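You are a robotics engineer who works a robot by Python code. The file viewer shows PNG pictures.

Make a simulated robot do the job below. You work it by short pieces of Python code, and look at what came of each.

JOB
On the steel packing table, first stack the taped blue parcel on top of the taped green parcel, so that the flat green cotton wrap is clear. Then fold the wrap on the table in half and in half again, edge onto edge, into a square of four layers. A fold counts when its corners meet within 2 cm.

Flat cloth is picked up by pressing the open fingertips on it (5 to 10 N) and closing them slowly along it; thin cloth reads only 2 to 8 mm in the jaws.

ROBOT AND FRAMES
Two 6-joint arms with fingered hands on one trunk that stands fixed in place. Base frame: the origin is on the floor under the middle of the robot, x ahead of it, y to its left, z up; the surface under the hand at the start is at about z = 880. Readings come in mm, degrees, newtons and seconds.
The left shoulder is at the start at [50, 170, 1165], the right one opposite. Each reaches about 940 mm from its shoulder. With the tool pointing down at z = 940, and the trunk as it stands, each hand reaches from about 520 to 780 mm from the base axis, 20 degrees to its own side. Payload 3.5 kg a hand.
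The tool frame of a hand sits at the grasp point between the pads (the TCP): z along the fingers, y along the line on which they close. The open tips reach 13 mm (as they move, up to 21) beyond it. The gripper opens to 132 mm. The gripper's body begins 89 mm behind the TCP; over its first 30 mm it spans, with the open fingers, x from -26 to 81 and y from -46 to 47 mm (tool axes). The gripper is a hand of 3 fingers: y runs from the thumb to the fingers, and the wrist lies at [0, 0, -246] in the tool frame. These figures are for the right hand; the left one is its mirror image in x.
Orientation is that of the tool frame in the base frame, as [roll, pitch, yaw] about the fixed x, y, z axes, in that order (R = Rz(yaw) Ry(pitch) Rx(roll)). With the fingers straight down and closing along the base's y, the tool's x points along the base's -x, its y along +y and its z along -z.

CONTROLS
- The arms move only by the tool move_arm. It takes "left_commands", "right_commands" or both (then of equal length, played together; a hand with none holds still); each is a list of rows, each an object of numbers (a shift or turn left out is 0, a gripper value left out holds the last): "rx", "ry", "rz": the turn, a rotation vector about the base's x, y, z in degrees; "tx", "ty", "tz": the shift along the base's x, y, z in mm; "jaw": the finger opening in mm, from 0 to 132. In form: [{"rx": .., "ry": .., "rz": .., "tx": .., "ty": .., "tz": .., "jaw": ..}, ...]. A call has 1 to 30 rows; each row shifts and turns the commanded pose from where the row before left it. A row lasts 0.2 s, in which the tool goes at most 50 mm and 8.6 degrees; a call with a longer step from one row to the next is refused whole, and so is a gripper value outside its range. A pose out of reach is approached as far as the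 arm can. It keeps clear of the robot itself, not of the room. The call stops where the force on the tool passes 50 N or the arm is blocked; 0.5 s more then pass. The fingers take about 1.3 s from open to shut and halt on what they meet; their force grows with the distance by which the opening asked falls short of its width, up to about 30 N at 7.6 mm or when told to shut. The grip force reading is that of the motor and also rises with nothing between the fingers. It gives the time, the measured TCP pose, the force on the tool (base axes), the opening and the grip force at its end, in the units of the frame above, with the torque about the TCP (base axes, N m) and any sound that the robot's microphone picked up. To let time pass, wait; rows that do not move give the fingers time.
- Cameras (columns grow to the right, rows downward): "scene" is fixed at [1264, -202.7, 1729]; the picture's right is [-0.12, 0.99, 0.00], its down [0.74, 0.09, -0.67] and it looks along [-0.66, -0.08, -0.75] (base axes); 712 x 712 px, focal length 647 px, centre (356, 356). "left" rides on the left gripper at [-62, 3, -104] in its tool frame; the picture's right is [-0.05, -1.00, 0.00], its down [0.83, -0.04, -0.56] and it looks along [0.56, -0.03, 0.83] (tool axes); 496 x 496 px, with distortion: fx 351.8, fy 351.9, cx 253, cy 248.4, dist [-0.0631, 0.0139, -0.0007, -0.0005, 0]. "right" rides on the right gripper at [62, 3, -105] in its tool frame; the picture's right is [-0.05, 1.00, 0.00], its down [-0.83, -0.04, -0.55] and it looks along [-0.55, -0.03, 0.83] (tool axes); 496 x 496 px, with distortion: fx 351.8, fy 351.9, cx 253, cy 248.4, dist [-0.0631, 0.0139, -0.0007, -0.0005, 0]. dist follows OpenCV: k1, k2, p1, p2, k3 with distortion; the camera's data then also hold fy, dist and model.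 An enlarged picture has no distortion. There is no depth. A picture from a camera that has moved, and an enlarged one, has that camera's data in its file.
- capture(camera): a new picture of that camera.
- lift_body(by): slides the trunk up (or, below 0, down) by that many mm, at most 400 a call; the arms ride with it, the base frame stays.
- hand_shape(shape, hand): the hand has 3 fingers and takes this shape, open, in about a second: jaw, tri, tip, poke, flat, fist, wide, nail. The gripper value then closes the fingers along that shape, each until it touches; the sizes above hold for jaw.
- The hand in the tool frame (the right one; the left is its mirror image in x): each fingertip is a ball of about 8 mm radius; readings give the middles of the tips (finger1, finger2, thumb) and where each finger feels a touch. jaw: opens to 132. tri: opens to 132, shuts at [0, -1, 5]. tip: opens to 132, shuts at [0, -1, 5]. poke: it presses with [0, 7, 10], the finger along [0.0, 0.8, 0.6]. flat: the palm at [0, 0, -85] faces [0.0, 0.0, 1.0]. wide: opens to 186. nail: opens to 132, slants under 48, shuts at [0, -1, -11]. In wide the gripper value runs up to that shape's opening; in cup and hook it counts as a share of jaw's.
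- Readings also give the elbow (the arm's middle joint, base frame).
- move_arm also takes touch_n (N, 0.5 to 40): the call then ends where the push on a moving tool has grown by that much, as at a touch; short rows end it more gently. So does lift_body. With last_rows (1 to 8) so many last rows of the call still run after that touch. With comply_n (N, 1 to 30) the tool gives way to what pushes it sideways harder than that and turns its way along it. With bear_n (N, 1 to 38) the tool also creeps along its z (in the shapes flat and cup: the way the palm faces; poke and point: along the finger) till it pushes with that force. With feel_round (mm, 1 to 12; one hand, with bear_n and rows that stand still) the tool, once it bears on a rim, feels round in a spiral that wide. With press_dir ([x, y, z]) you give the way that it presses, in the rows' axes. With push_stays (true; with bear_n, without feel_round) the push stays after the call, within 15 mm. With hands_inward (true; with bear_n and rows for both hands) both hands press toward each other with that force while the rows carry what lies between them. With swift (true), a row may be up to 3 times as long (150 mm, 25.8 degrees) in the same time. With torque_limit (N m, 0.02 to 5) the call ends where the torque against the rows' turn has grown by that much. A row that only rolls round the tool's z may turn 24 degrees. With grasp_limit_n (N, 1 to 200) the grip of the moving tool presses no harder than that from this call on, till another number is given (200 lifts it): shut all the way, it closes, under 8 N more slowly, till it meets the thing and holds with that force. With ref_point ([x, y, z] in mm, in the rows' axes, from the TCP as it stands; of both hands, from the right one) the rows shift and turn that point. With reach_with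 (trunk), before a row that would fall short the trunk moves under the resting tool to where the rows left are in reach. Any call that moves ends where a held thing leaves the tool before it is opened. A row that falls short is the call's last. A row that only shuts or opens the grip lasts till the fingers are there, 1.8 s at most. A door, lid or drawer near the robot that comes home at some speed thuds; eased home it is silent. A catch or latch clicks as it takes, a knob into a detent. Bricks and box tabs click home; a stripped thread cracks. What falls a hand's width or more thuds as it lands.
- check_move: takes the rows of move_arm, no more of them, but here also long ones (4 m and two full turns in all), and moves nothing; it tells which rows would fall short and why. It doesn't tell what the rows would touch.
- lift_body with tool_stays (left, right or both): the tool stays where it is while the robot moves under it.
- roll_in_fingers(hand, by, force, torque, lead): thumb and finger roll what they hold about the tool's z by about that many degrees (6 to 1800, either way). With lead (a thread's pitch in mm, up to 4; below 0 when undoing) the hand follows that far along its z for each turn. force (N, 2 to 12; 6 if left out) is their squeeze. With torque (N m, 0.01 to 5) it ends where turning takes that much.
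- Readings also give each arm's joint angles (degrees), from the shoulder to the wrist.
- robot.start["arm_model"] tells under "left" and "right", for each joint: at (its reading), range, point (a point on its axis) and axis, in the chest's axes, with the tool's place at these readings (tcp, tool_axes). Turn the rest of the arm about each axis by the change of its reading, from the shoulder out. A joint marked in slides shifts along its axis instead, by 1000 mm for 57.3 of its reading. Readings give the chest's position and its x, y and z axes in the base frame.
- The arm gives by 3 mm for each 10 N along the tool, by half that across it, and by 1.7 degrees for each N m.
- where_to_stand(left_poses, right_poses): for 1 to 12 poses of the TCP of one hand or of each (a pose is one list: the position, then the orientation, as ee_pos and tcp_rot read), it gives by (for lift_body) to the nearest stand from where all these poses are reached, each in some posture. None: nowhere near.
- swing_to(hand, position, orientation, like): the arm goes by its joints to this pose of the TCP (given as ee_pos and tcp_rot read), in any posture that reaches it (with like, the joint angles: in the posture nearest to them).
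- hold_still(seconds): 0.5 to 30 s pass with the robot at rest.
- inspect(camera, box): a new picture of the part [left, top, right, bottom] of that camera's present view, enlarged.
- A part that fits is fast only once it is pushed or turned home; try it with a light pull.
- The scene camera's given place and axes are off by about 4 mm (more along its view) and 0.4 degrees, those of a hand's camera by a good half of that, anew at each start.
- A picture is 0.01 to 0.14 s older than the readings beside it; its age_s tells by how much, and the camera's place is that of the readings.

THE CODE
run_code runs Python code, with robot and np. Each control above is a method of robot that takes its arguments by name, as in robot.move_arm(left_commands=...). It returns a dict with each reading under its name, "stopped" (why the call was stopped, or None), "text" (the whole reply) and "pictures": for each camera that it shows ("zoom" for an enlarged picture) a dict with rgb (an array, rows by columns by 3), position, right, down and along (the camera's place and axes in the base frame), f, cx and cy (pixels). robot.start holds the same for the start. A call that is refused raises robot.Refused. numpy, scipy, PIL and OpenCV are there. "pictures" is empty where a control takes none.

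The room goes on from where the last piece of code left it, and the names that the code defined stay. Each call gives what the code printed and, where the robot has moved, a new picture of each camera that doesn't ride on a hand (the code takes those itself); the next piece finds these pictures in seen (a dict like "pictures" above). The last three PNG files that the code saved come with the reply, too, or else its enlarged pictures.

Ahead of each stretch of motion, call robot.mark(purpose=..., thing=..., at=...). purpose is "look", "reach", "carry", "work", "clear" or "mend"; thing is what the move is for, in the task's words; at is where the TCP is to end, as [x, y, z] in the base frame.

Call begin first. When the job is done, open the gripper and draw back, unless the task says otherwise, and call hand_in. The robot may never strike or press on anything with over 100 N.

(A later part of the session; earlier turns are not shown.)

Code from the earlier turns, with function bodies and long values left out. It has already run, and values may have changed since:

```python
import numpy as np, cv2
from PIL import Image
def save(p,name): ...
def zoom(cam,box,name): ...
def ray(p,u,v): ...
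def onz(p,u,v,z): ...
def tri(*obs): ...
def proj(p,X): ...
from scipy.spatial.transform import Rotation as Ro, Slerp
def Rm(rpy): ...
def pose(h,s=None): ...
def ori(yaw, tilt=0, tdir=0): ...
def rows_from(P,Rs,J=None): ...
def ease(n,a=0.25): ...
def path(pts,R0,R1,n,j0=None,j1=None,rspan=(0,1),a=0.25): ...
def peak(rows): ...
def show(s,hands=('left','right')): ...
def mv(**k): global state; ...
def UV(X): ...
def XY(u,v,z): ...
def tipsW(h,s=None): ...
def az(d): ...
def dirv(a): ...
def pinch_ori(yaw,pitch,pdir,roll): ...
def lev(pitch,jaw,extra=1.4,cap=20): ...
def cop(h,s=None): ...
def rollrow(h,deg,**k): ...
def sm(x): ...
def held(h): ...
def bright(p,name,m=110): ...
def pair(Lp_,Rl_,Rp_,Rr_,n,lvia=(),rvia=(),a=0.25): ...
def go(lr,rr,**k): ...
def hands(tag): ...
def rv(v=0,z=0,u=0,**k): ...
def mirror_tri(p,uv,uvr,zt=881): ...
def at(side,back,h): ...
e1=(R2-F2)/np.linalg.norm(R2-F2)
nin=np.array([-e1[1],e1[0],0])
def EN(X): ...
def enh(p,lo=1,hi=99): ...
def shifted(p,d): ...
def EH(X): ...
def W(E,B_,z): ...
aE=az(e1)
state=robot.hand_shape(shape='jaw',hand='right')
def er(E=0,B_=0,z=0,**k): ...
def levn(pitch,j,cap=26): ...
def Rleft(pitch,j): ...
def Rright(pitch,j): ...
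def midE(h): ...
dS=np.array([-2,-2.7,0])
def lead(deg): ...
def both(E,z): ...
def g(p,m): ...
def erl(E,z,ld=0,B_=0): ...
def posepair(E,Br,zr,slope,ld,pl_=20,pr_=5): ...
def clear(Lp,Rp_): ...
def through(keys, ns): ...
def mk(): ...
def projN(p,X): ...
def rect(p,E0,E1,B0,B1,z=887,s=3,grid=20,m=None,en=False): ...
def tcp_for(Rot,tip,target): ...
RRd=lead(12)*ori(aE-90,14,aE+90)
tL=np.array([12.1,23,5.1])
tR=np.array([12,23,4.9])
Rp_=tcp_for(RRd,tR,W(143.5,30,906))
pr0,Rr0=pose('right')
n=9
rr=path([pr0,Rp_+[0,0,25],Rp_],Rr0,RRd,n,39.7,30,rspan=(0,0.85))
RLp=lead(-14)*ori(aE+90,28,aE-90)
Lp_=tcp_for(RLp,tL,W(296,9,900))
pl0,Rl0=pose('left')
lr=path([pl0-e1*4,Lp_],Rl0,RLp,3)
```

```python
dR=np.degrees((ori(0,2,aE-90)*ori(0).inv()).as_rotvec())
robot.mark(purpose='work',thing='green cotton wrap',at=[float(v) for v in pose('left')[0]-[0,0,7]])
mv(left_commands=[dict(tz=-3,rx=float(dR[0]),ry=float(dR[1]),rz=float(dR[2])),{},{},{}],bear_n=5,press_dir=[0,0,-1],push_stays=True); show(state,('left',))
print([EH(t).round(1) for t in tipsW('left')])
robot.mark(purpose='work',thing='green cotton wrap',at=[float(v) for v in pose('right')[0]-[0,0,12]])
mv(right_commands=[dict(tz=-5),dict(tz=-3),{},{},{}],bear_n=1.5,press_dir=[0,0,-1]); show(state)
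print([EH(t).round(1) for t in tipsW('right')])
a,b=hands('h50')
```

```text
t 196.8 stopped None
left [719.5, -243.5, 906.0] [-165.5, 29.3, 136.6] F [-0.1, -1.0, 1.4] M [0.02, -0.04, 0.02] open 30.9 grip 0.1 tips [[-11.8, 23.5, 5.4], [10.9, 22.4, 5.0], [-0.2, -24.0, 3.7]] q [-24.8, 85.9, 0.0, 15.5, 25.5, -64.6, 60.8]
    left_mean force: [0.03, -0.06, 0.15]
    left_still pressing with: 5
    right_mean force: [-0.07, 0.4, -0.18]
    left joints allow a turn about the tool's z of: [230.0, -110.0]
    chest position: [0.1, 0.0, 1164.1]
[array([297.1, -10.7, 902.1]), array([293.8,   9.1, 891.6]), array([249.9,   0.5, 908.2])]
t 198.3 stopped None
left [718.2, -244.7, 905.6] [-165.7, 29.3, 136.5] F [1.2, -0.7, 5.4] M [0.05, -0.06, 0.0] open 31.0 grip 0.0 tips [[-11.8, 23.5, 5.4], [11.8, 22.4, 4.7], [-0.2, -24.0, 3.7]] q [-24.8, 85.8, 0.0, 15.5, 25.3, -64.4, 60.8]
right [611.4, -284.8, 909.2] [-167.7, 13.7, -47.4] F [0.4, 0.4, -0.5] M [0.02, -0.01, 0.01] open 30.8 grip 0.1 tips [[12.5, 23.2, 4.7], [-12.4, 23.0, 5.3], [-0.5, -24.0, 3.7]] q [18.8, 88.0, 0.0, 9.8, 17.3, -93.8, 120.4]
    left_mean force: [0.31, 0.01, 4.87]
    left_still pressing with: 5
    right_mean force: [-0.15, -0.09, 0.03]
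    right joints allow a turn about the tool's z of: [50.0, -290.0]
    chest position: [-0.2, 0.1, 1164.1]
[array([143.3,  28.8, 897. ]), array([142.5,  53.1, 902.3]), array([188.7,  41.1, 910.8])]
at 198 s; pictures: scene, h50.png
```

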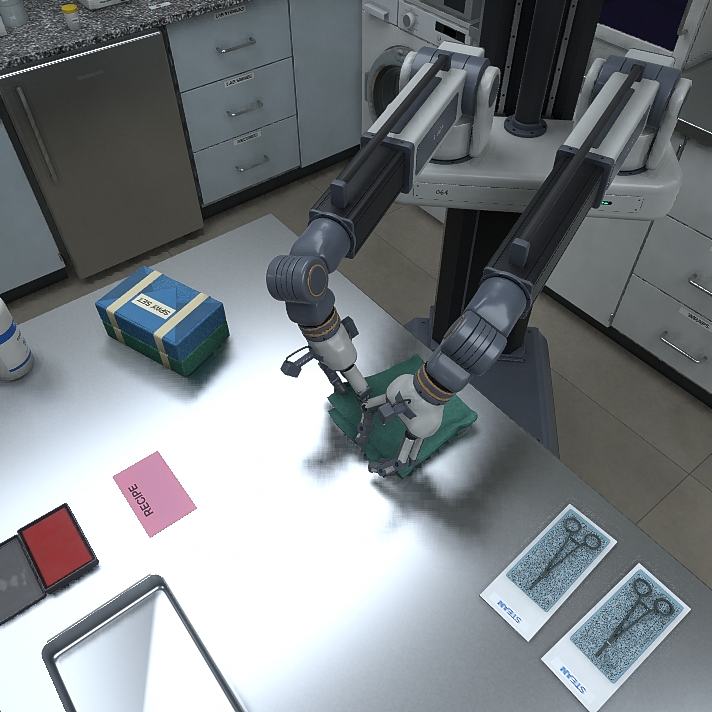

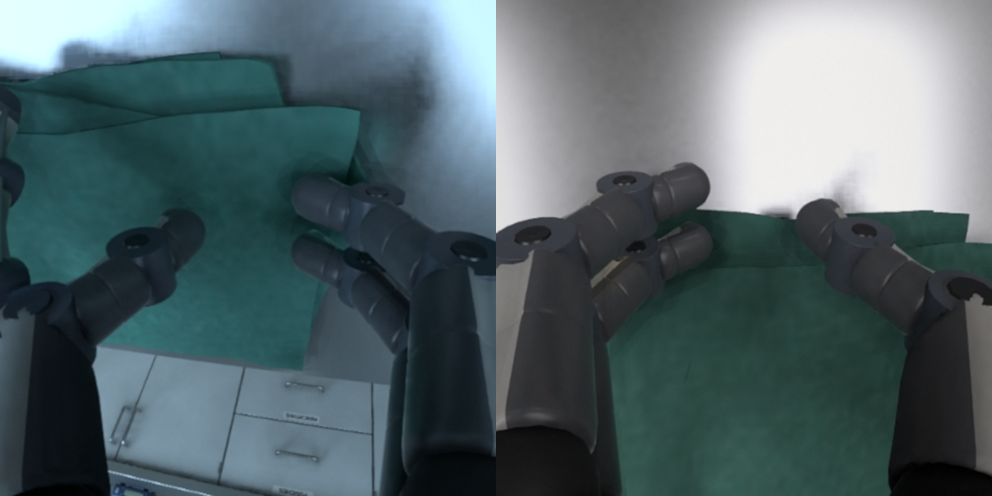

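```python
rows=[dict(tz=-3),dict(tz=-1.2),{},{},{}]+[er(-3.2,1.9,0) for _ in range(5)]+[{}]
robot.mark(purpose='work',thing='green cotton wrap',at=[float(v) for v in pose('right')[0]-e1*16+nin*9.5-[0,0,5]])
mv(right_commands=rows,bear_n=1.5,press_dir=[0,0,-1]); show(state)
print([EH(t).round(1) for t in tipsW('right')])
a,b=hands('h51')
ps=robot.capture(camera='scene')['pictures']['scene']
c=proj(ps,W(145,15,887))
z1=robot.inspect(camera='scene',box=[int(c[0]-35),int(c[1]-35),int(c[0]+35),int(c[1]+35)])['pictures']['zoom']; bright(z1,'zs51.png',170)
zr_=robot.inspect(camera='right',box=[170,10,420,260])['pictures']['zoom']; bright(zr_,'zr51.png',100)
```

```text
t 201.0 stopped None
left [717.9, -245.0, 906.1] [-165.7, 29.3, 136.5] F [-0.7, -0.9, 6.5] M [0.09, -0.03, 0.01] open 30.9 grip 0.1 tips [[-11.8, 23.5, 5.4], [11.9, 23.1, 4.4], [-0.2, -24.0, 3.7]] q [-24.8, 85.8, 0.0, 15.5, 25.4, -64.5, 60.8]
right [591.6, -287.0, 902.9] [-167.7, 13.6, -47.4] F [2.3, 1.3, 2.3] M [-0.08, 0.03, -0.03] open 30.6 grip 0.0 tips [[12.0, 22.1, 4.8], [-12.4, 23.0, 5.3], [-0.5, -24.0, 3.7]] q [19.7, 87.3, 0.0, 8.9, 17.2, -93.3, 119.3]
    left_still pressing with: 5
    right joints allow a turn about the tool's z of: [50.0, -290.0]
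    chest position: [-0.4, 0.2, 1164.1]
[array([127.8,  40.3, 890.9]), array([125.8,  64.1, 896. ]), array([172.1,  52.1, 904.5])]
at 201 s; pictures: scene, h51.png, zs51.png, zr51.png
```

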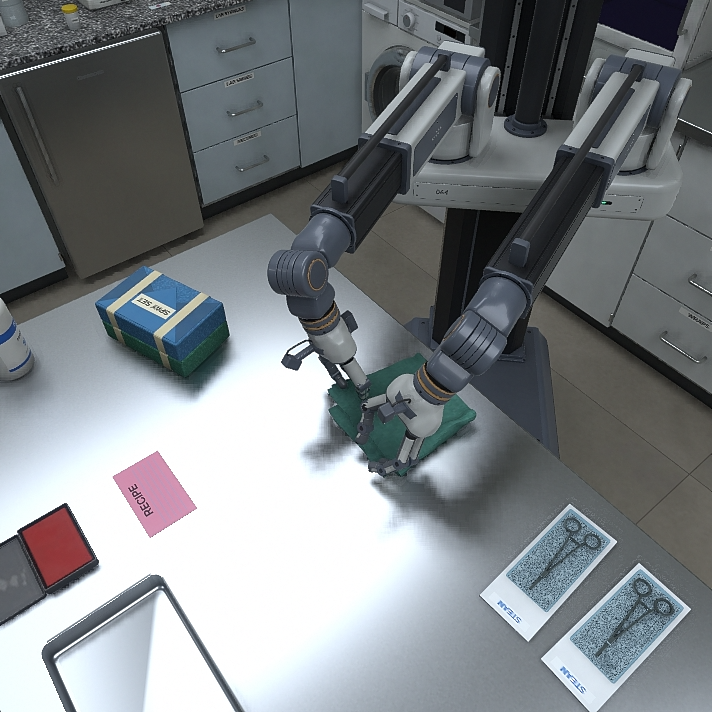

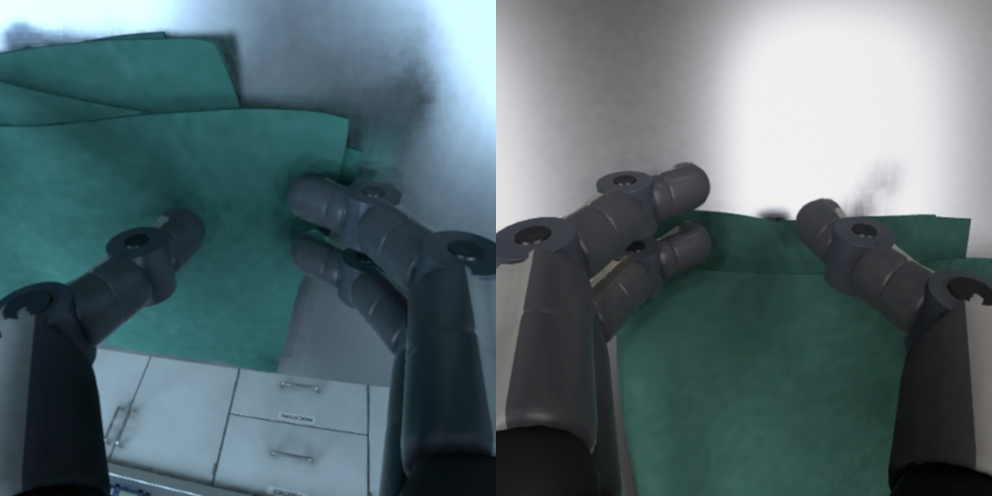

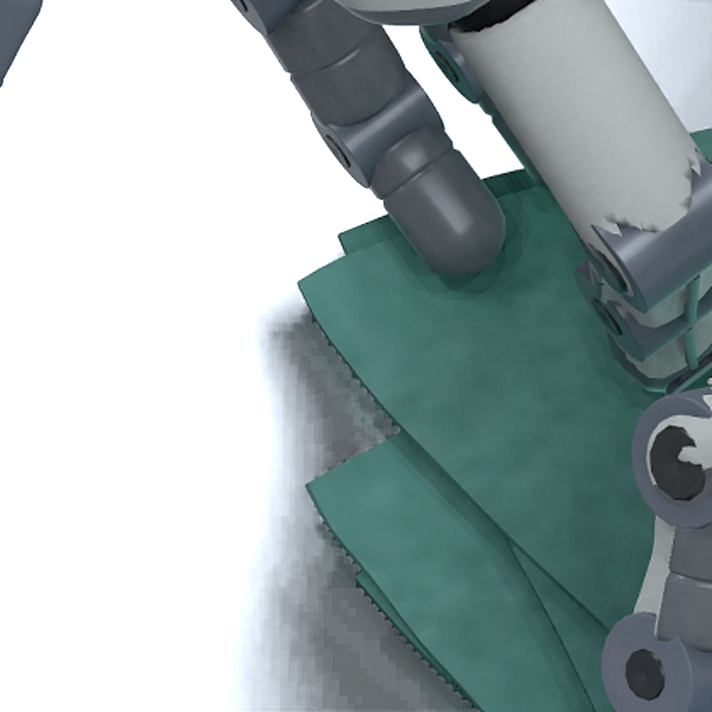

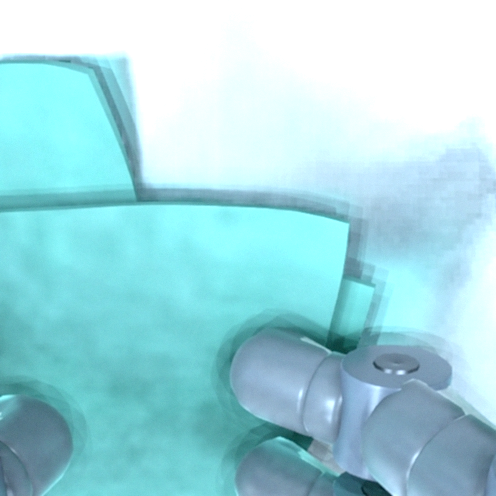

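```python
S=shifted(z1,dS)
for nm,s_,r_ in [('L',(298,284),(349,222)),('F',(338,235),(376,285)),('R',(306,485),(94,66))]:
    X,res=tri((S,*s_),(zr_,*r_)); print(nm,EH(X).round(1),res)
print('N',EH(onz(S,357,578,882)).round(1), 'Redge',EH(onz(zr_,135,200,885)).round(1))
Image.fromarray(rect(b,100,230,-30,130,z=884,s=4,m=100)).save('r51.png')
```

```text
L [121.8  15.5 886.6] [0.4, 0.4]
F [115.9  26.7 885.6] [0.3, 0.3]
R [158.6  -5.5 887.8] [0.3, 0.3]
N [174.9  -6.6 882. ] Redge [155.2  14.7 885. ]
at 201 s; pictures: r51.png
```

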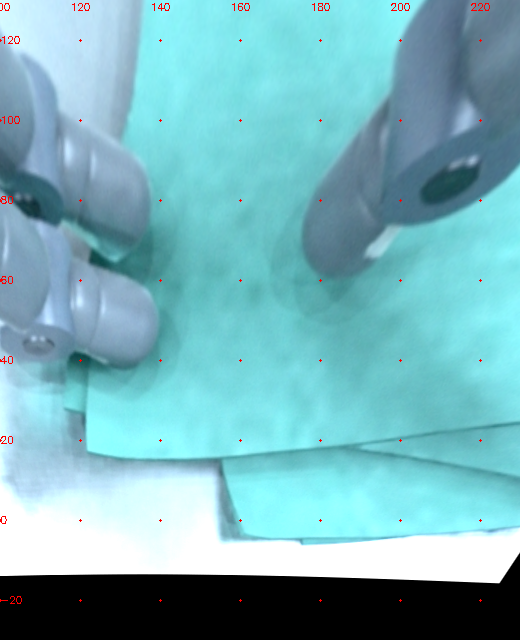

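```python
p0,R0=pose('right'); tip0=tipsW('right')[0]
R1=ori(aE-90,8,aE+90)
tR=np.array([12,22.5,4.8])
tips=[tip0,tip0+e1*-1+nin*2,tip0+e1*-2+nin*4]; Rs=[R0,R0,R0]
sl=Slerp([0,1],Ro.concatenate([R0,R1]))
for t in (0.25,0.5,0.75,1.0): tips.append(tips[2]); Rs.append(sl(t))
P=[p0]+[p0+(tp-tip0)+R0.apply(tR)-Rr.apply(tR) for tp,Rr in zip(tips[1:],Rs[1:])]
rows=rows_from(P,Rs)+[{}]
print(EH(P[-1]),[EH(P[-1]+R1.apply(t)).round(1) for t in ([12,22.5,4.8],[-12,23,5.3],[-0.5,-24,3.7])])
for pl_ in (10,14): print(clear((W(170,178,900),ori(aE+90,pl_,aE-90)),(P[-1]+e1*12,R1)),clear((W(170,178,900),ori(aE+90,pl_,aE-90)),(P[-1]+e1*12,ori(aE-90,16,aE+90))))
robot.mark(purpose='reach',thing='green cotton wrap',at=[float(v) for v in P[-1]])
mv(right_commands=rows,bear_n=1.5,press_dir=[0,0,-1])
mv(right_commands=[{},{},{},{}],bear_n=6,press_dir=[0,0,-1]); show(state)
print([EH(t).round(1) for t in tipsW('right')]); 
s_=state; print(s_['right_mean force'],cop('right'))
a,b=hands('h52')
```

```text
[147.9  55.5 897.3] [array([125.4,  44.3, 890.9]), array([124.9,  68.1, 893.7]), array([171.9,  56.5, 893.7])]
129 143
139 153
t 204.2 stopped None
left [718.4, -244.2, 905.0] [-165.7, 29.3, 136.5] F [-0.5, -0.2, 6.5] M [0.05, -0.07, -0.02] open 31.1 grip 0.0 tips [[-11.8, 23.5, 5.4], [11.9, 23.1, 4.4], [-0.2, -24.0, 3.7]] q [-24.8, 85.8, 0.0, 15.5, 25.4, -64.5, 60.8]
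right [588.7, -282.8, 896.1] [179.9, 7.8, -50.5] F [-0.2, -0.1, 4.8] M [-0.09, 0.03, -0.04] open 31.0 grip 0.1 tips [[11.7, 24.0, 4.9], [-12.4, 23.0, 5.3], [-0.5, -24.0, 3.7]] q [13.8, 87.7, 0.0, 9.0, 4.6, -94.0, 126.7]
    left_mean force: [-0.81, -0.67, 5.85]
    left_still pressing with: 5
    right_mean force: [-0.08, -0.4, 3.58]
    right joints allow a turn about the tool's z of: [40.0, -290.0]
    chest position: [-0.0, -1.0, 1163.1]
[array([124.3,  45. , 889.7]), array([125.4,  68.9, 892.6]), array([172.3,  56.7, 892.5])]
[-0.08, -0.4, 3.58] (array([14.7, 21.4, 10.1]), array([-0.1, -0.4,  3.6]))
at 204 s; pictures: scene, h52.png
```

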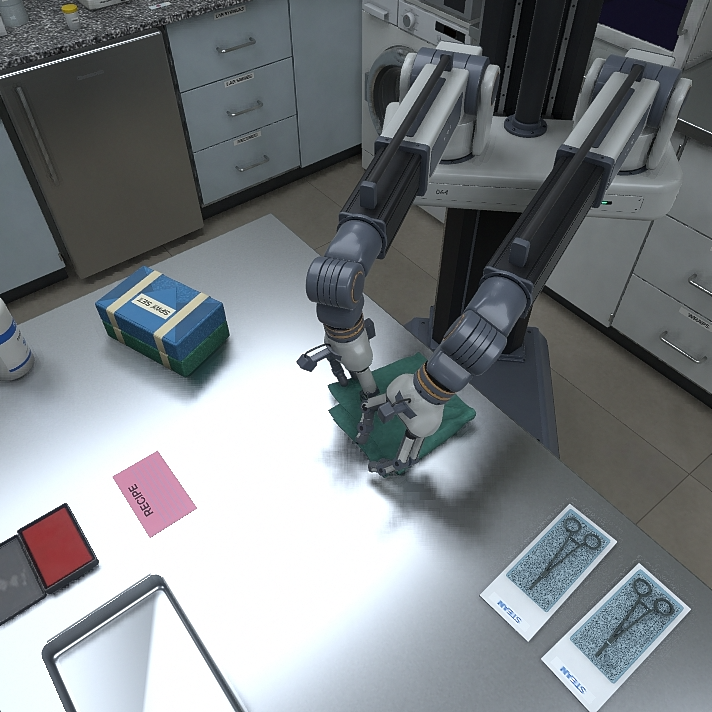

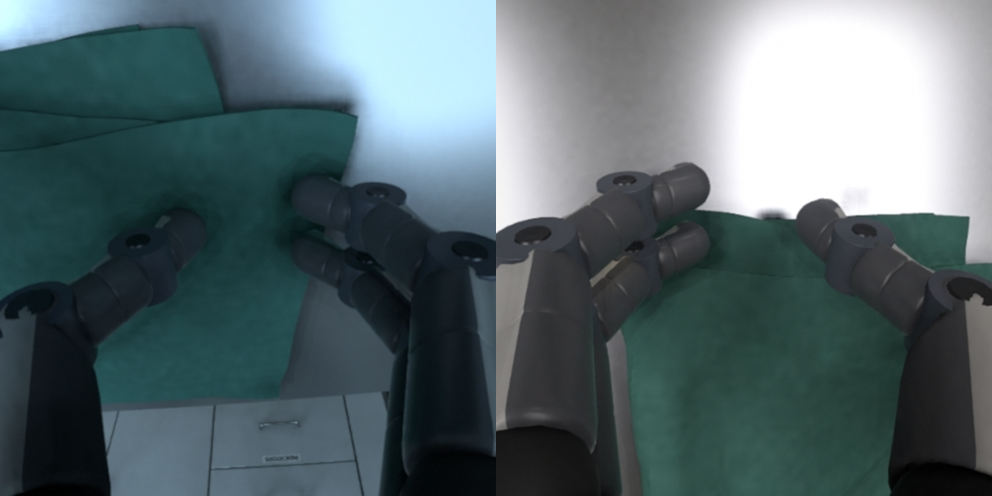

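```python
pl0,Rl0=pose('left'); print(EH(pl0))
RL1=ori(aE+90,7,aE-90)
tgt=W(169,179,930)
n=12
lr=path([pl0,W(276,8,930),W(296,60,948),W(285,130,950),W(225,174,942),tgt],Rl0,RL1,n,31,31,rspan=(0.25,0.95))
c=robot.check_move(left_commands=lr); print(c['text'][:200])
# knuckle distance along the way
P=pl0.copy(); Rr=Rl0; pr0,Rr0=pose('right'); kr=[pr0+Rr0.apply(v) for v in ([0,-48,-47],[0,-35,-90],[0,-24,4])]
ds=[]
for r in lr:
    P=P+[r['tx'],r['ty'],r['tz']]; Rr=Ro.from_rotvec(np.radians([r['rx'],r['ry'],r['rz']]))*Rr
    kl=[P+Rr.apply(v) for v in ([0,-48,-47],[0,-35,-90],[0,-24,4],[-62,3,-104])]
    ds.append(round(min(np.linalg.norm(x-y) for x in kl for y in kr)))
print(ds, clear((P,Rr),(pr0,Rr0)))
if 'every row is in reach' in c['text'] and min(ds)>34:
    robot.mark(purpose='reach',thing='green cotton wrap',at=[float(v) for v in W(169,178,897)])
    mv(left_commands=lr); show(state)
    a,b=hands('h53')
    print([EH(t).round(1) for t in tipsW('left')])
    Image.fromarray(rect(a,100,240,100,220,z=884,s=5,m=130)).save('r53.png')
```

```text
[272.7   2.5 905. ]
every row is in reach
left fingertips at the last pose, as now bent (base frame): [[552.0, -170.0, 925.0], [537.0, -151.0, 922.0], [508.0, -190.0, 925.0]]
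[50, 56, 67, 77, 88, 101, 104, 111, 124, 113, 105, 104] 130
t 207.8 stopped None
left [526.9, -175.0, 929.7] [-180.0, 7.1, 129.7] F [0.2, 0.4, 0.9] M [0.03, 0.0, -0.01] open 32.1 grip 0.0 tips [[-12.2, 23.7, 5.5], [12.5, 24.2, 4.9], [-0.2, -24.0, 3.7]] q [-35.1, 90.9, 0.0, 7.9, 1.9, -84.0, 74.7]
right [588.7, -282.7, 896.1] [179.9, 7.7, -50.5] F [0.8, -1.3, 7.6] M [-0.17, 0.06, 0.0] open 31.1 grip 0.0 tips [[11.7, 24.0, 4.9], [-12.4, 23.0, 5.3], [-0.5, -24.0, 3.7]] q [13.8, 87.8, 0.0, 9.0, 4.5, -94.0, 126.8]
    left joints allow a turn about the tool's z of: [240.0, -90.0]
    chest position: [0.2, -1.1, 1163.1]
[array([193.5, 165.4, 925.8]), array([194. , 190. , 923.3]), array([145.8, 177.6, 926.1])]
at 208 s; pictures: scene, h53.png, r53.png
```

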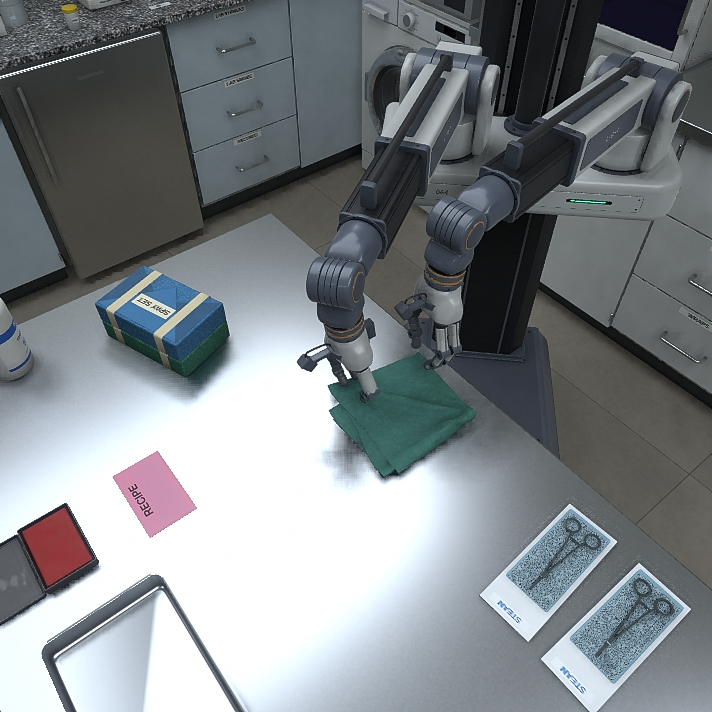

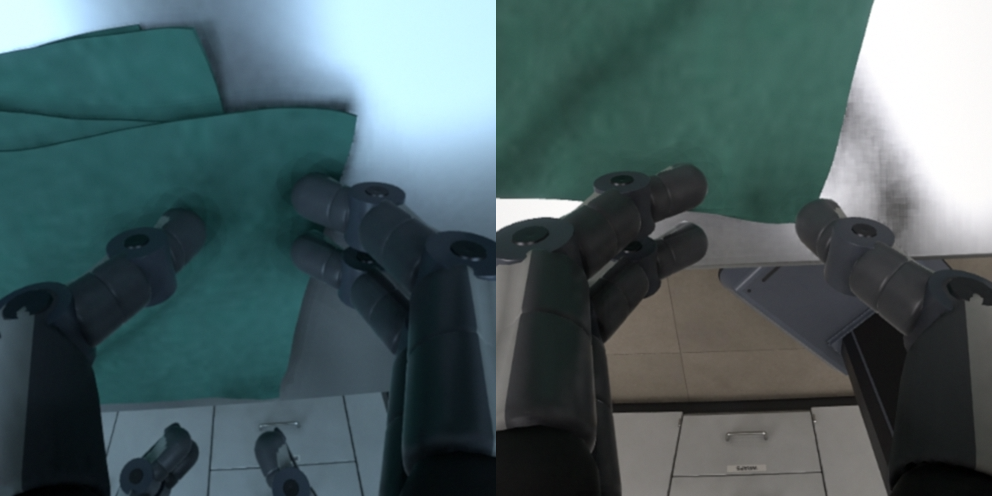

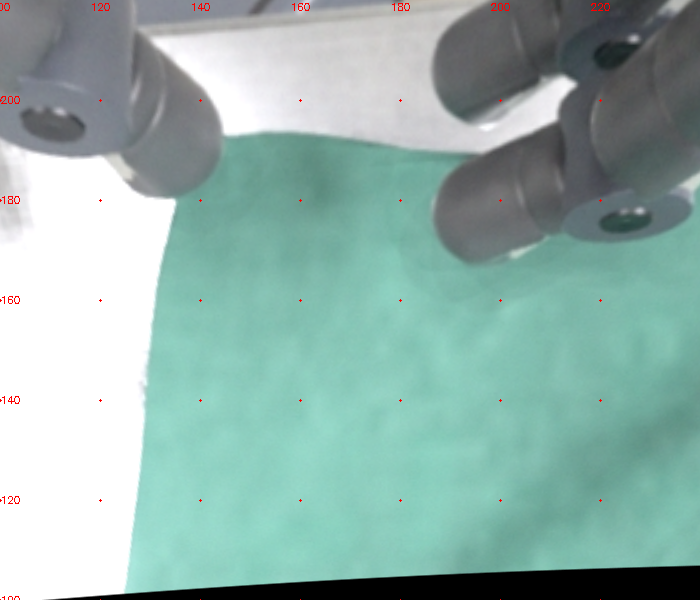

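```python
def about_tip(h,i,dRot,n=1):
    p0,R0=pose(h); t=np.array(state[h+'_fingertips'][i],float); tip=p0+R0.apply(t)
    sl=Slerp([0,1],Ro.concatenate([R0,dRot*R0])); Rs=[sl(k/n) for k in range(n+1)]
    return rows_from([tip-Rr.apply(t) for Rr in Rs],Rs)
robot.mark(purpose='reach',thing='green cotton wrap',at=[float(v) for v in pose('right')[0]])
mv(right_commands=about_tip('right',0,lead(-2.2))+[{},{},{}],bear_n=8,press_dir=[0,0,-1]); show(state,('right',))
print([EH(t).round(1) for t in tipsW('right')]); print(cop('right'))
```

```text
t 208.8 stopped None
right [590.4, -282.1, 899.4] [178.1, 8.1, -50.7] F [0.5, 0.4, 9.1] M [0.06, -0.09, -0.01] open 29.5 grip 0.0 tips [[12.2, 23.8, 5.1], [-12.4, 23.0, 5.3], [-0.5, -24.0, 3.7]] q [13.3, 87.8, 0.0, 9.4, 3.4, -95.3, 127.4]
    left_mean force: [0.08, -0.03, 0.24]
    right_mean force: [0.53, 0.22, 8.92]
    right joints allow a turn about the tool's z of: [40.0, -300.0]
    chest position: [0.2, -0.9, 1163.1]
[array([126. ,  44. , 893.4]), array([127. ,  68.4, 896.7]), array([174. ,  56.2, 895. ])]
(array([  2.6, -11.7,  11.4]), array([0.5, 0.2, 8.9]))
at 209 s; pictures: scene
```

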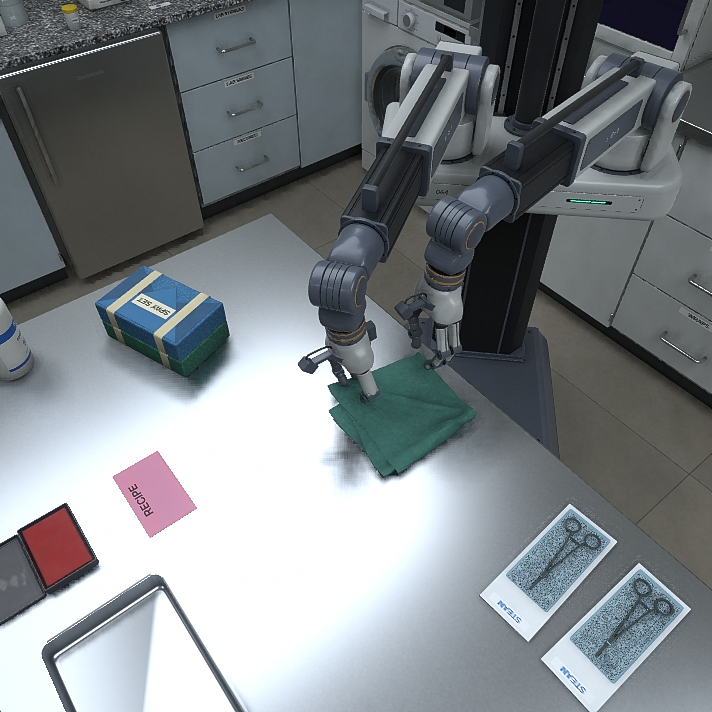

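```python
js=[26,22,18,14,10,6,2,0,0]; sh=[2,2,2,2,2,2,1,0,0]; ld=[0.2,0,0,-0.2,-0.3,-0.3,-0.2,0,0]
rows=[dict(erl(s,0,l),jaw=j) for j,s,l in zip(js,sh,ld)]
robot.mark(purpose='reach',thing='green cotton wrap',at=[float(v) for v in pose('right')[0]+e1*13])
mv(right_commands=rows,bear_n=8,press_dir=[0,0,-1],grasp_limit_n=15); show(state,('right',))
print([EH(t).round(1) for t in tipsW('right')]); print(cop('right'))
a,b=hands('h54')
ps=robot.capture(camera='scene')['pictures']['scene']
c=proj(ps,W(190,70,890))
zs_=robot.inspect(camera='scene',box=[int(c[0]-70),int(c[1]-70),int(c[0]+70),int(c[1]+70)])['pictures']['zoom']; bright(zs_,'zs54.png',170)
```

```text
t 210.9 stopped None
right [600.1, -274.1, 894.4] [177.2, 7.7, -50.9] F [-1.9, -1.1, 9.9] M [-0.15, 0.0, -0.03] open 8.1 grip 15.1 tips [[12.4, 8.0, 1.8], [-11.7, 8.2, 2.2], [-0.4, -5.7, 1.9]] q [11.9, 87.5, 0.0, 9.9, 2.8, -95.2, 128.8]
    left_mean force: [-0.06, -0.19, 0.09]
    right_mean force: [-1.72, -0.57, 10.26]
    right joints allow a turn about the tool's z of: [40.0, -300.0]
    chest position: [-0.0, -1.1, 1163.1]
[array([154.4,  43.2, 891.3]), array([154.5,  67.1, 894.2]), array([168.3,  55.8, 892.3])]
(array([13.6,  6.7, 10.6]), array([-1.7, -0.6, 10.3]))
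at 211 s; pictures: scene, h54.png, zs54.png
```

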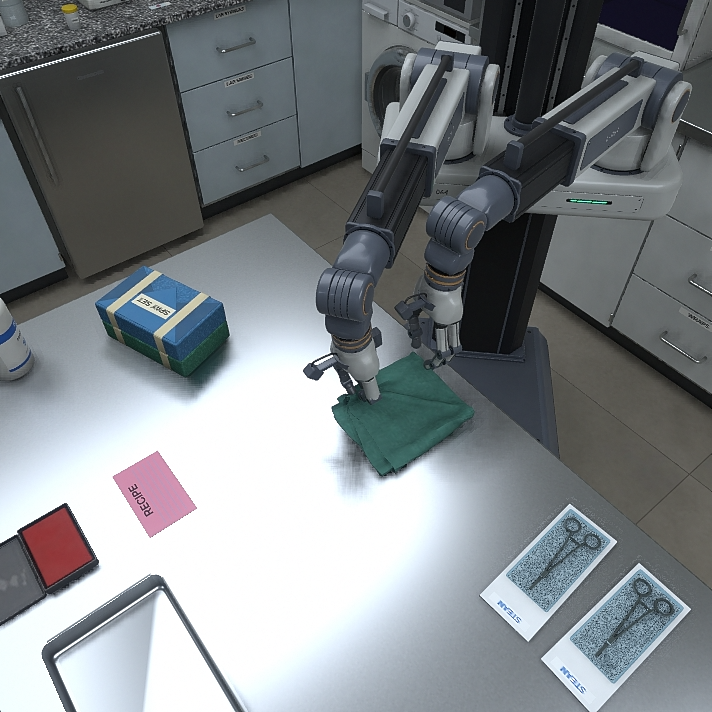

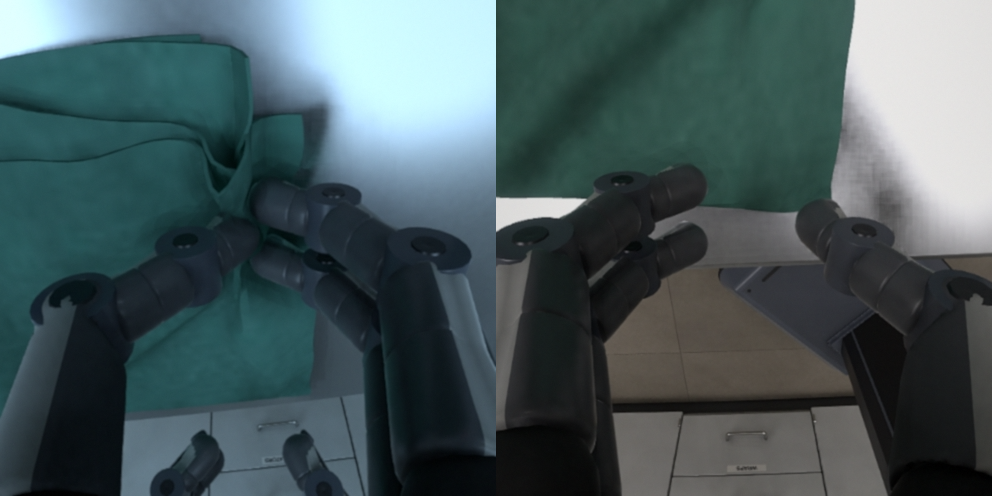

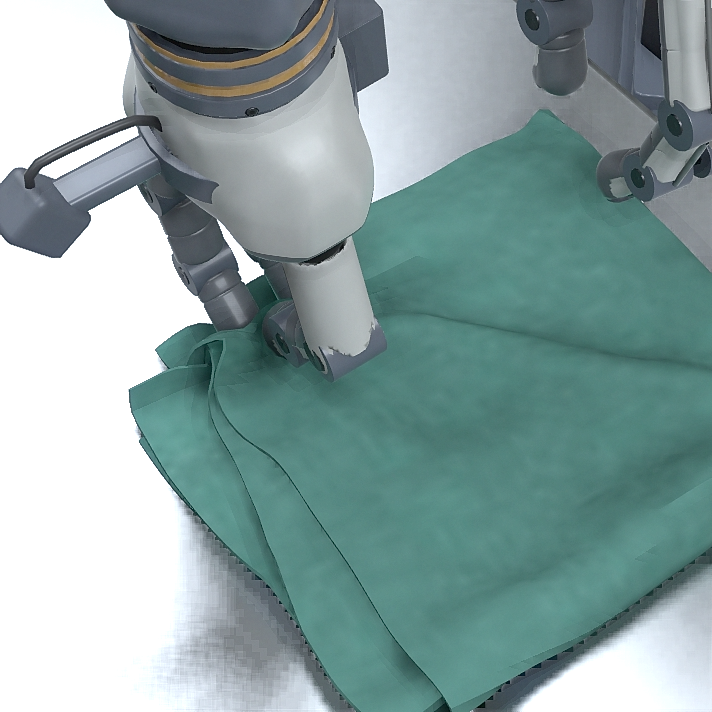

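```python
zr_=robot.inspect(camera='right',box=[150,20,350,220])['pictures']['zoom']; bright(zr_,'zr54.png',100)
c=proj(ps,W(160,20,892))
z1=robot.inspect(camera='scene',box=[int(c[0]-28),int(c[1]-28),int(c[0]+28),int(c[1]+28)])['pictures']['zoom']; bright(z1,'zs54b.png',150)
zr2=robot.inspect(camera='right',box=[190,200,350,360])['pictures']['zoom']; bright(zr2,'zr54b.png',90)
```

```text
at 211 s; pictures: zr54.png, zs54b.png, zr54b.png
```

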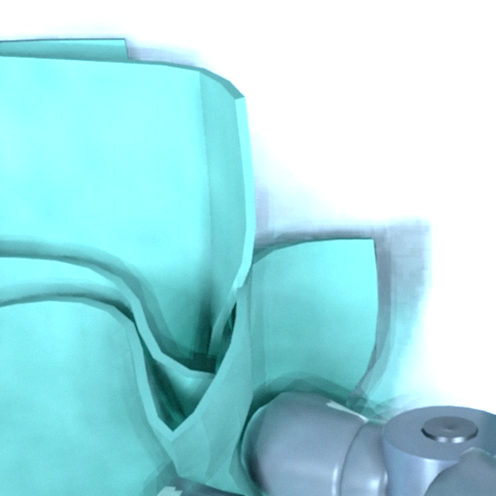

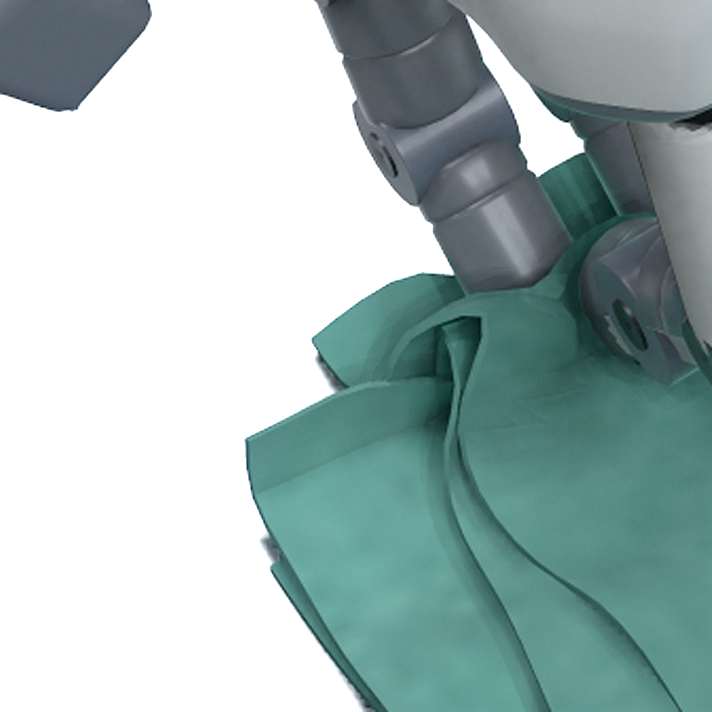

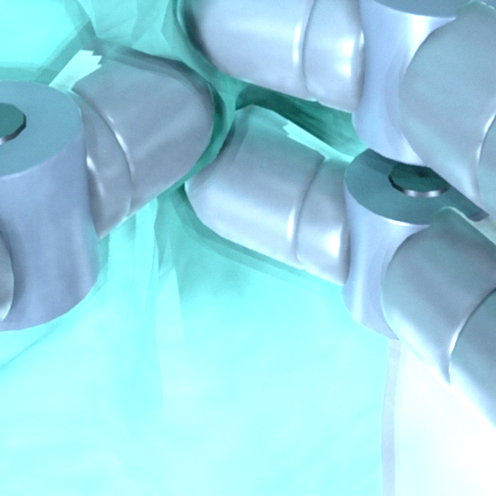

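```python
p0,R0=pose('right')
R1=ori(aE-90,13,aE+90)
rows=path([p0,p0+[0,0,13]],R0,R1,3)
rows[0]['tz']+=2
robot.mark(purpose='work',thing='green cotton wrap',at=[float(v) for v in p0+[0,0,15]])
mv(right_commands=rows); show(state,('right',))
print([EH(t).round(1) for t in tipsW('right')])
a,b=hands('h55')
zr_=robot.inspect(camera='right',box=[150,20,350,220])['pictures']['zoom']; bright(zr_,'zr55.png',100)
z1=robot.inspect(camera='scene',box=[int(c[0]-28),int(c[1]-32),int(c[0]+28),int(c[1]+24)])['pictures']['zoom']; bright(z1,'zs55.png',150)
```

```text
t 212.0 stopped None
right [599.2, -274.4, 904.8] [-179.9, 13.4, -50.0] F [0.4, -0.1, 0.9] M [0.0, 0.02, 0.0] open 3.8 grip 14.8 tips [[11.9, 7.2, 4.2], [-11.2, 7.1, 4.2], [-0.1, -4.2, 2.3]] q [14.2, 88.3, 0.0, 10.5, 8.0, -99.0, 126.4]
    right joints allow a turn about the tool's z of: [40.0, -290.0]
    chest position: [0.6, -1.2, 1163.5]
[array([154.6,  44.9, 897.9]), array([154.6,  67.4, 903.3]), array([166. ,  56.2, 902.6])]
at 212 s; pictures: scene, h55.png, zr55.png, zs55.png
```

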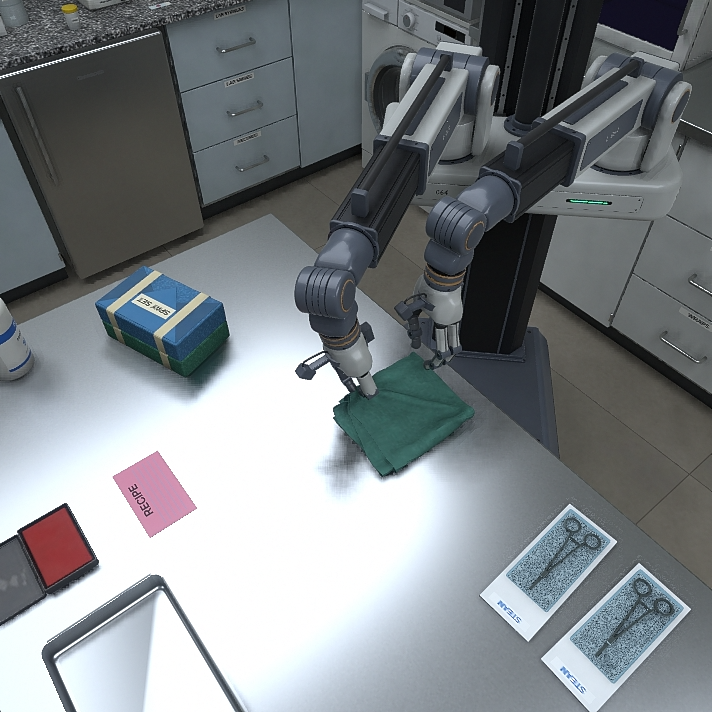

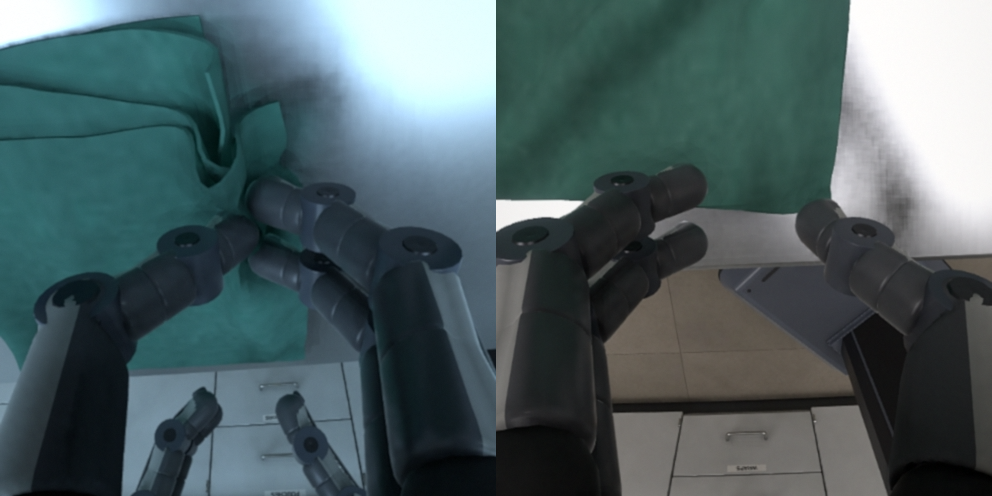

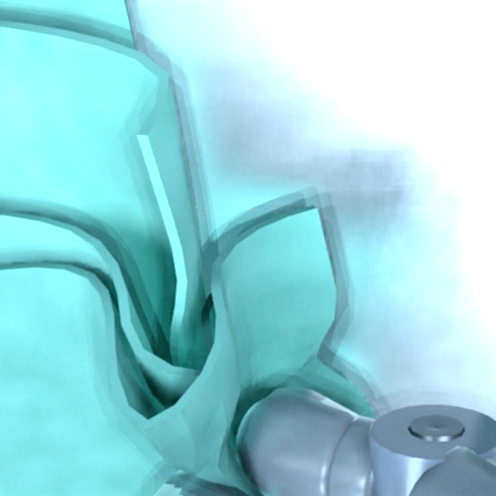

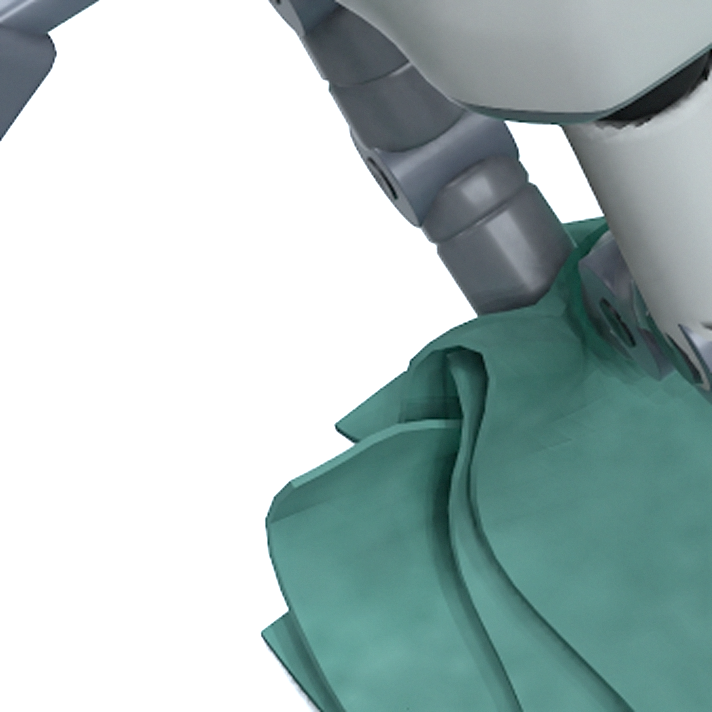

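```python
robot.mark(purpose='mend',thing='green cotton wrap',at=[float(v) for v in pose('right')[0]-e1*3+[0,0,5]])
mv(right_commands=[dict(jaw=4),er(-1.5,0,2.5),er(-1.5,0,2.5),{}]); show(state,('right',))
print([EH(t).round(1) for t in tipsW('right')])
a,b=hands('h56')
zr_=robot.inspect(camera='right',box=[150,20,350,220])['pictures']['zoom']; bright(zr_,'zr56.png',100)
z1=robot.inspect(camera='scene',box=[int(c[0]-28),int(c[1]-32),int(c[0]+28),int(c[1]+24)])['pictures']['zoom']; bright(z1,'zs56.png',150)
```

```text
t 213.1 stopped None
right [596.8, -275.9, 910.9] [-179.9, 13.3, -50.2] F [-0.4, 0.7, -0.5] M [-0.01, 0.01, -0.03] open 4.7 grip 0.1 tips [[12.3, 9.6, 5.5], [-12.3, 9.7, 5.5], [0.1, -10.9, 4.0]] q [14.4, 88.8, 0.0, 10.4, 7.8, -99.5, 126.4]
    right joints allow a turn about the tool's z of: [40.0, -290.0]
    chest position: [0.5, -1.2, 1163.5]
[array([149.4,  45.2, 902.7]), array([149.3,  69.2, 908.4]), array([169.9,  56.8, 907. ])]
at 213 s; pictures: scene, h56.png, zr56.png, zs56.png
```

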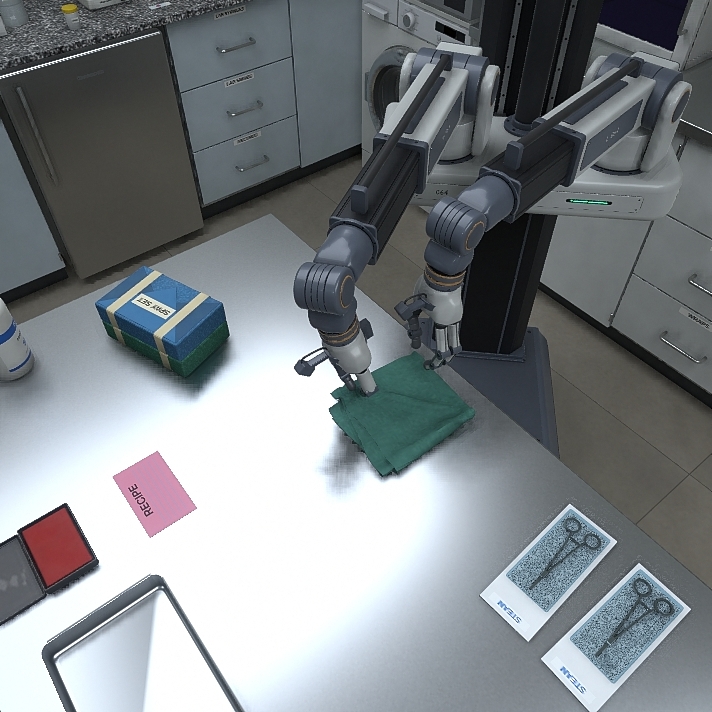

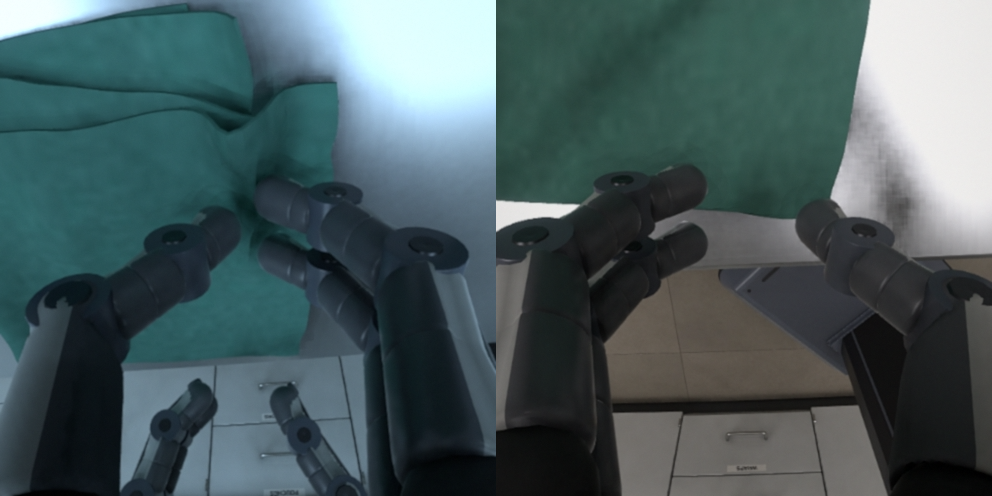

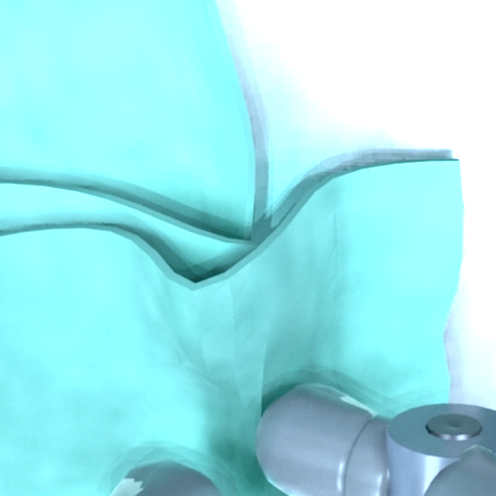

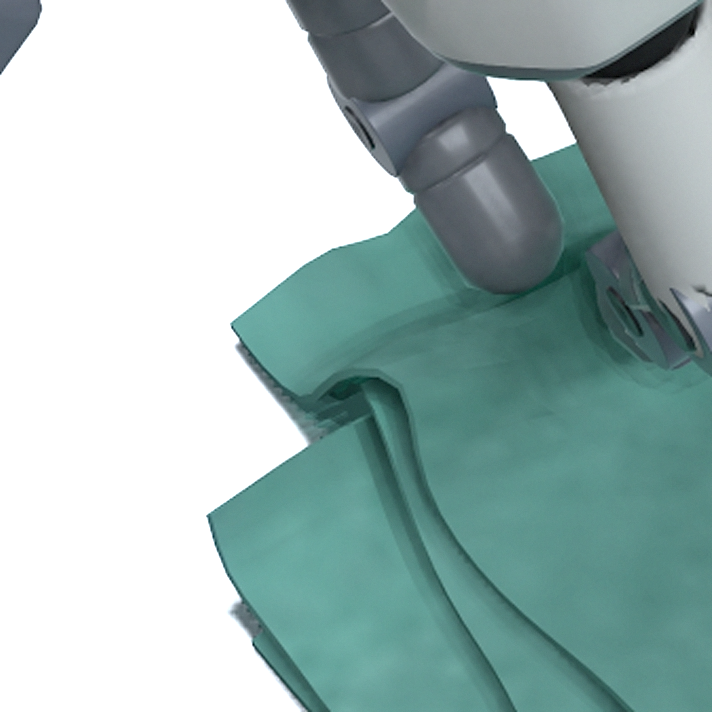

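```python
S=shifted(z1,dS)
for nm,s_,r_ in [('L',(232,325),(458,160)),('arch',(385,378),(197,287))]:
    X,res=tri((S,*s_),(zr_,*r_)); print(nm,EH(X).round(1),res)
X,res=tri((S,208,516),(b,233,15)); print('R',EH(X).round(1),res)
X,res=tri((S,253,642),(b,186,4)); print('N',EH(X).round(1),res)
X,res=tri((S,372,412),(zr_,250,240)); print('Redge',EH(X).round(1),res)
Image.fromarray(rect(b,100,230,-30,130,z=884,s=4,m=100)).save('r56.png')
Image.fromarray(rect(a,100,240,100,220,z=884,s=5,m=130)).save('r56l.png')
```

```text
L [129.8  16.1 884.6] [0.2, 0.2]
arch [163.7  19.  907.9] [0.5, 0.5]
R [160.6  -6.3 893.3] [0.0, 0.0]
N [173.9  -7.8 882.9] [0.3, 0.3]
Redge [157.5  20.8 893.1] [0.6, 0.6]
at 213 s; pictures: r56.png, r56l.png
```

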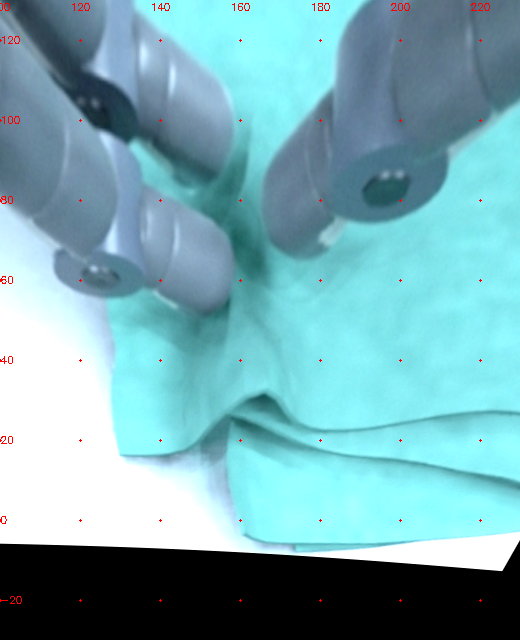

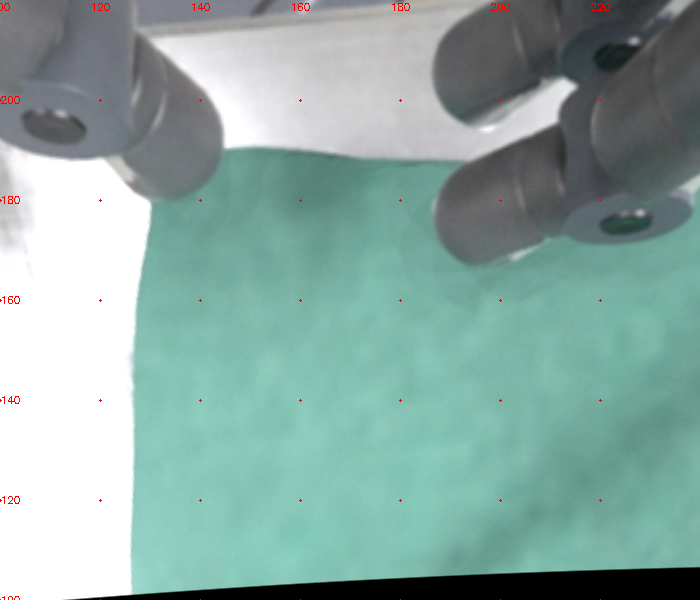

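```python
aP=aE+35
def leadA(deg,a_): return ori(0,deg,a_)*ori(0).inv()
def RR(ld,pr_=8): return leadA(ld,aP)*ori(aP-90,pr_,aP+90)
j=27; tR=np.array([12,8+j/2,4.9]); tips3=[tR,[-12.4,8+j/2,5.3],[-0.3,-9-j/2,3.7]]
P1=tcp_for(RR(12),tR,W(134.5,34,896))
P2=tcp_for(RR(-2.7),tR,W(124.5,35,891))
print([EH(P1+RR(12).apply(t)).round(1) for t in tips3]); print([EH(P2+RR(-2.7).apply(t)).round(1) for t in tips3])
print(clear(pose('left'),(P2,RR(-2.7))),clear(pose('left'),(P2+dirv(aP)*14,RR(-6))))
p0,R0=pose('right')
rows=path([p0,p0+[0,0,7]-e1*3,P1+[0,0,6],P1],R0,RR(12),7,4,j,rspan=(0.1,0.8))
robot.mark(purpose='mend',thing='green cotton wrap',at=[float(v) for v in P2])
mv(right_commands=rows); show(state,('right',))
print([EH(t).round(1) for t in tipsW('right')])
a,b=hands('h57')
```

```text
[array([134.5,  34. , 896. ]), array([120.1,  53.5, 898.9]), array([162.4,  68.2, 908. ])]
[array([124.5,  35. , 891. ]), array([110.7,  54.9, 894. ]), array([153.7,  70.1, 891.8])]
115 94
Traceback (most recent call last):
  File "code120", line 13, in <module>
    mv(right_commands=rows); show(state,('right',))
    ~~^^^^^^^^^^^^^^^^^^^^^
  File "code5", line 38, in mv
    state=robot.move_arm(**k); return state
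Refused: row 3 steps farther than a row can; nothing moved
at 213 s; pictures: scene
```

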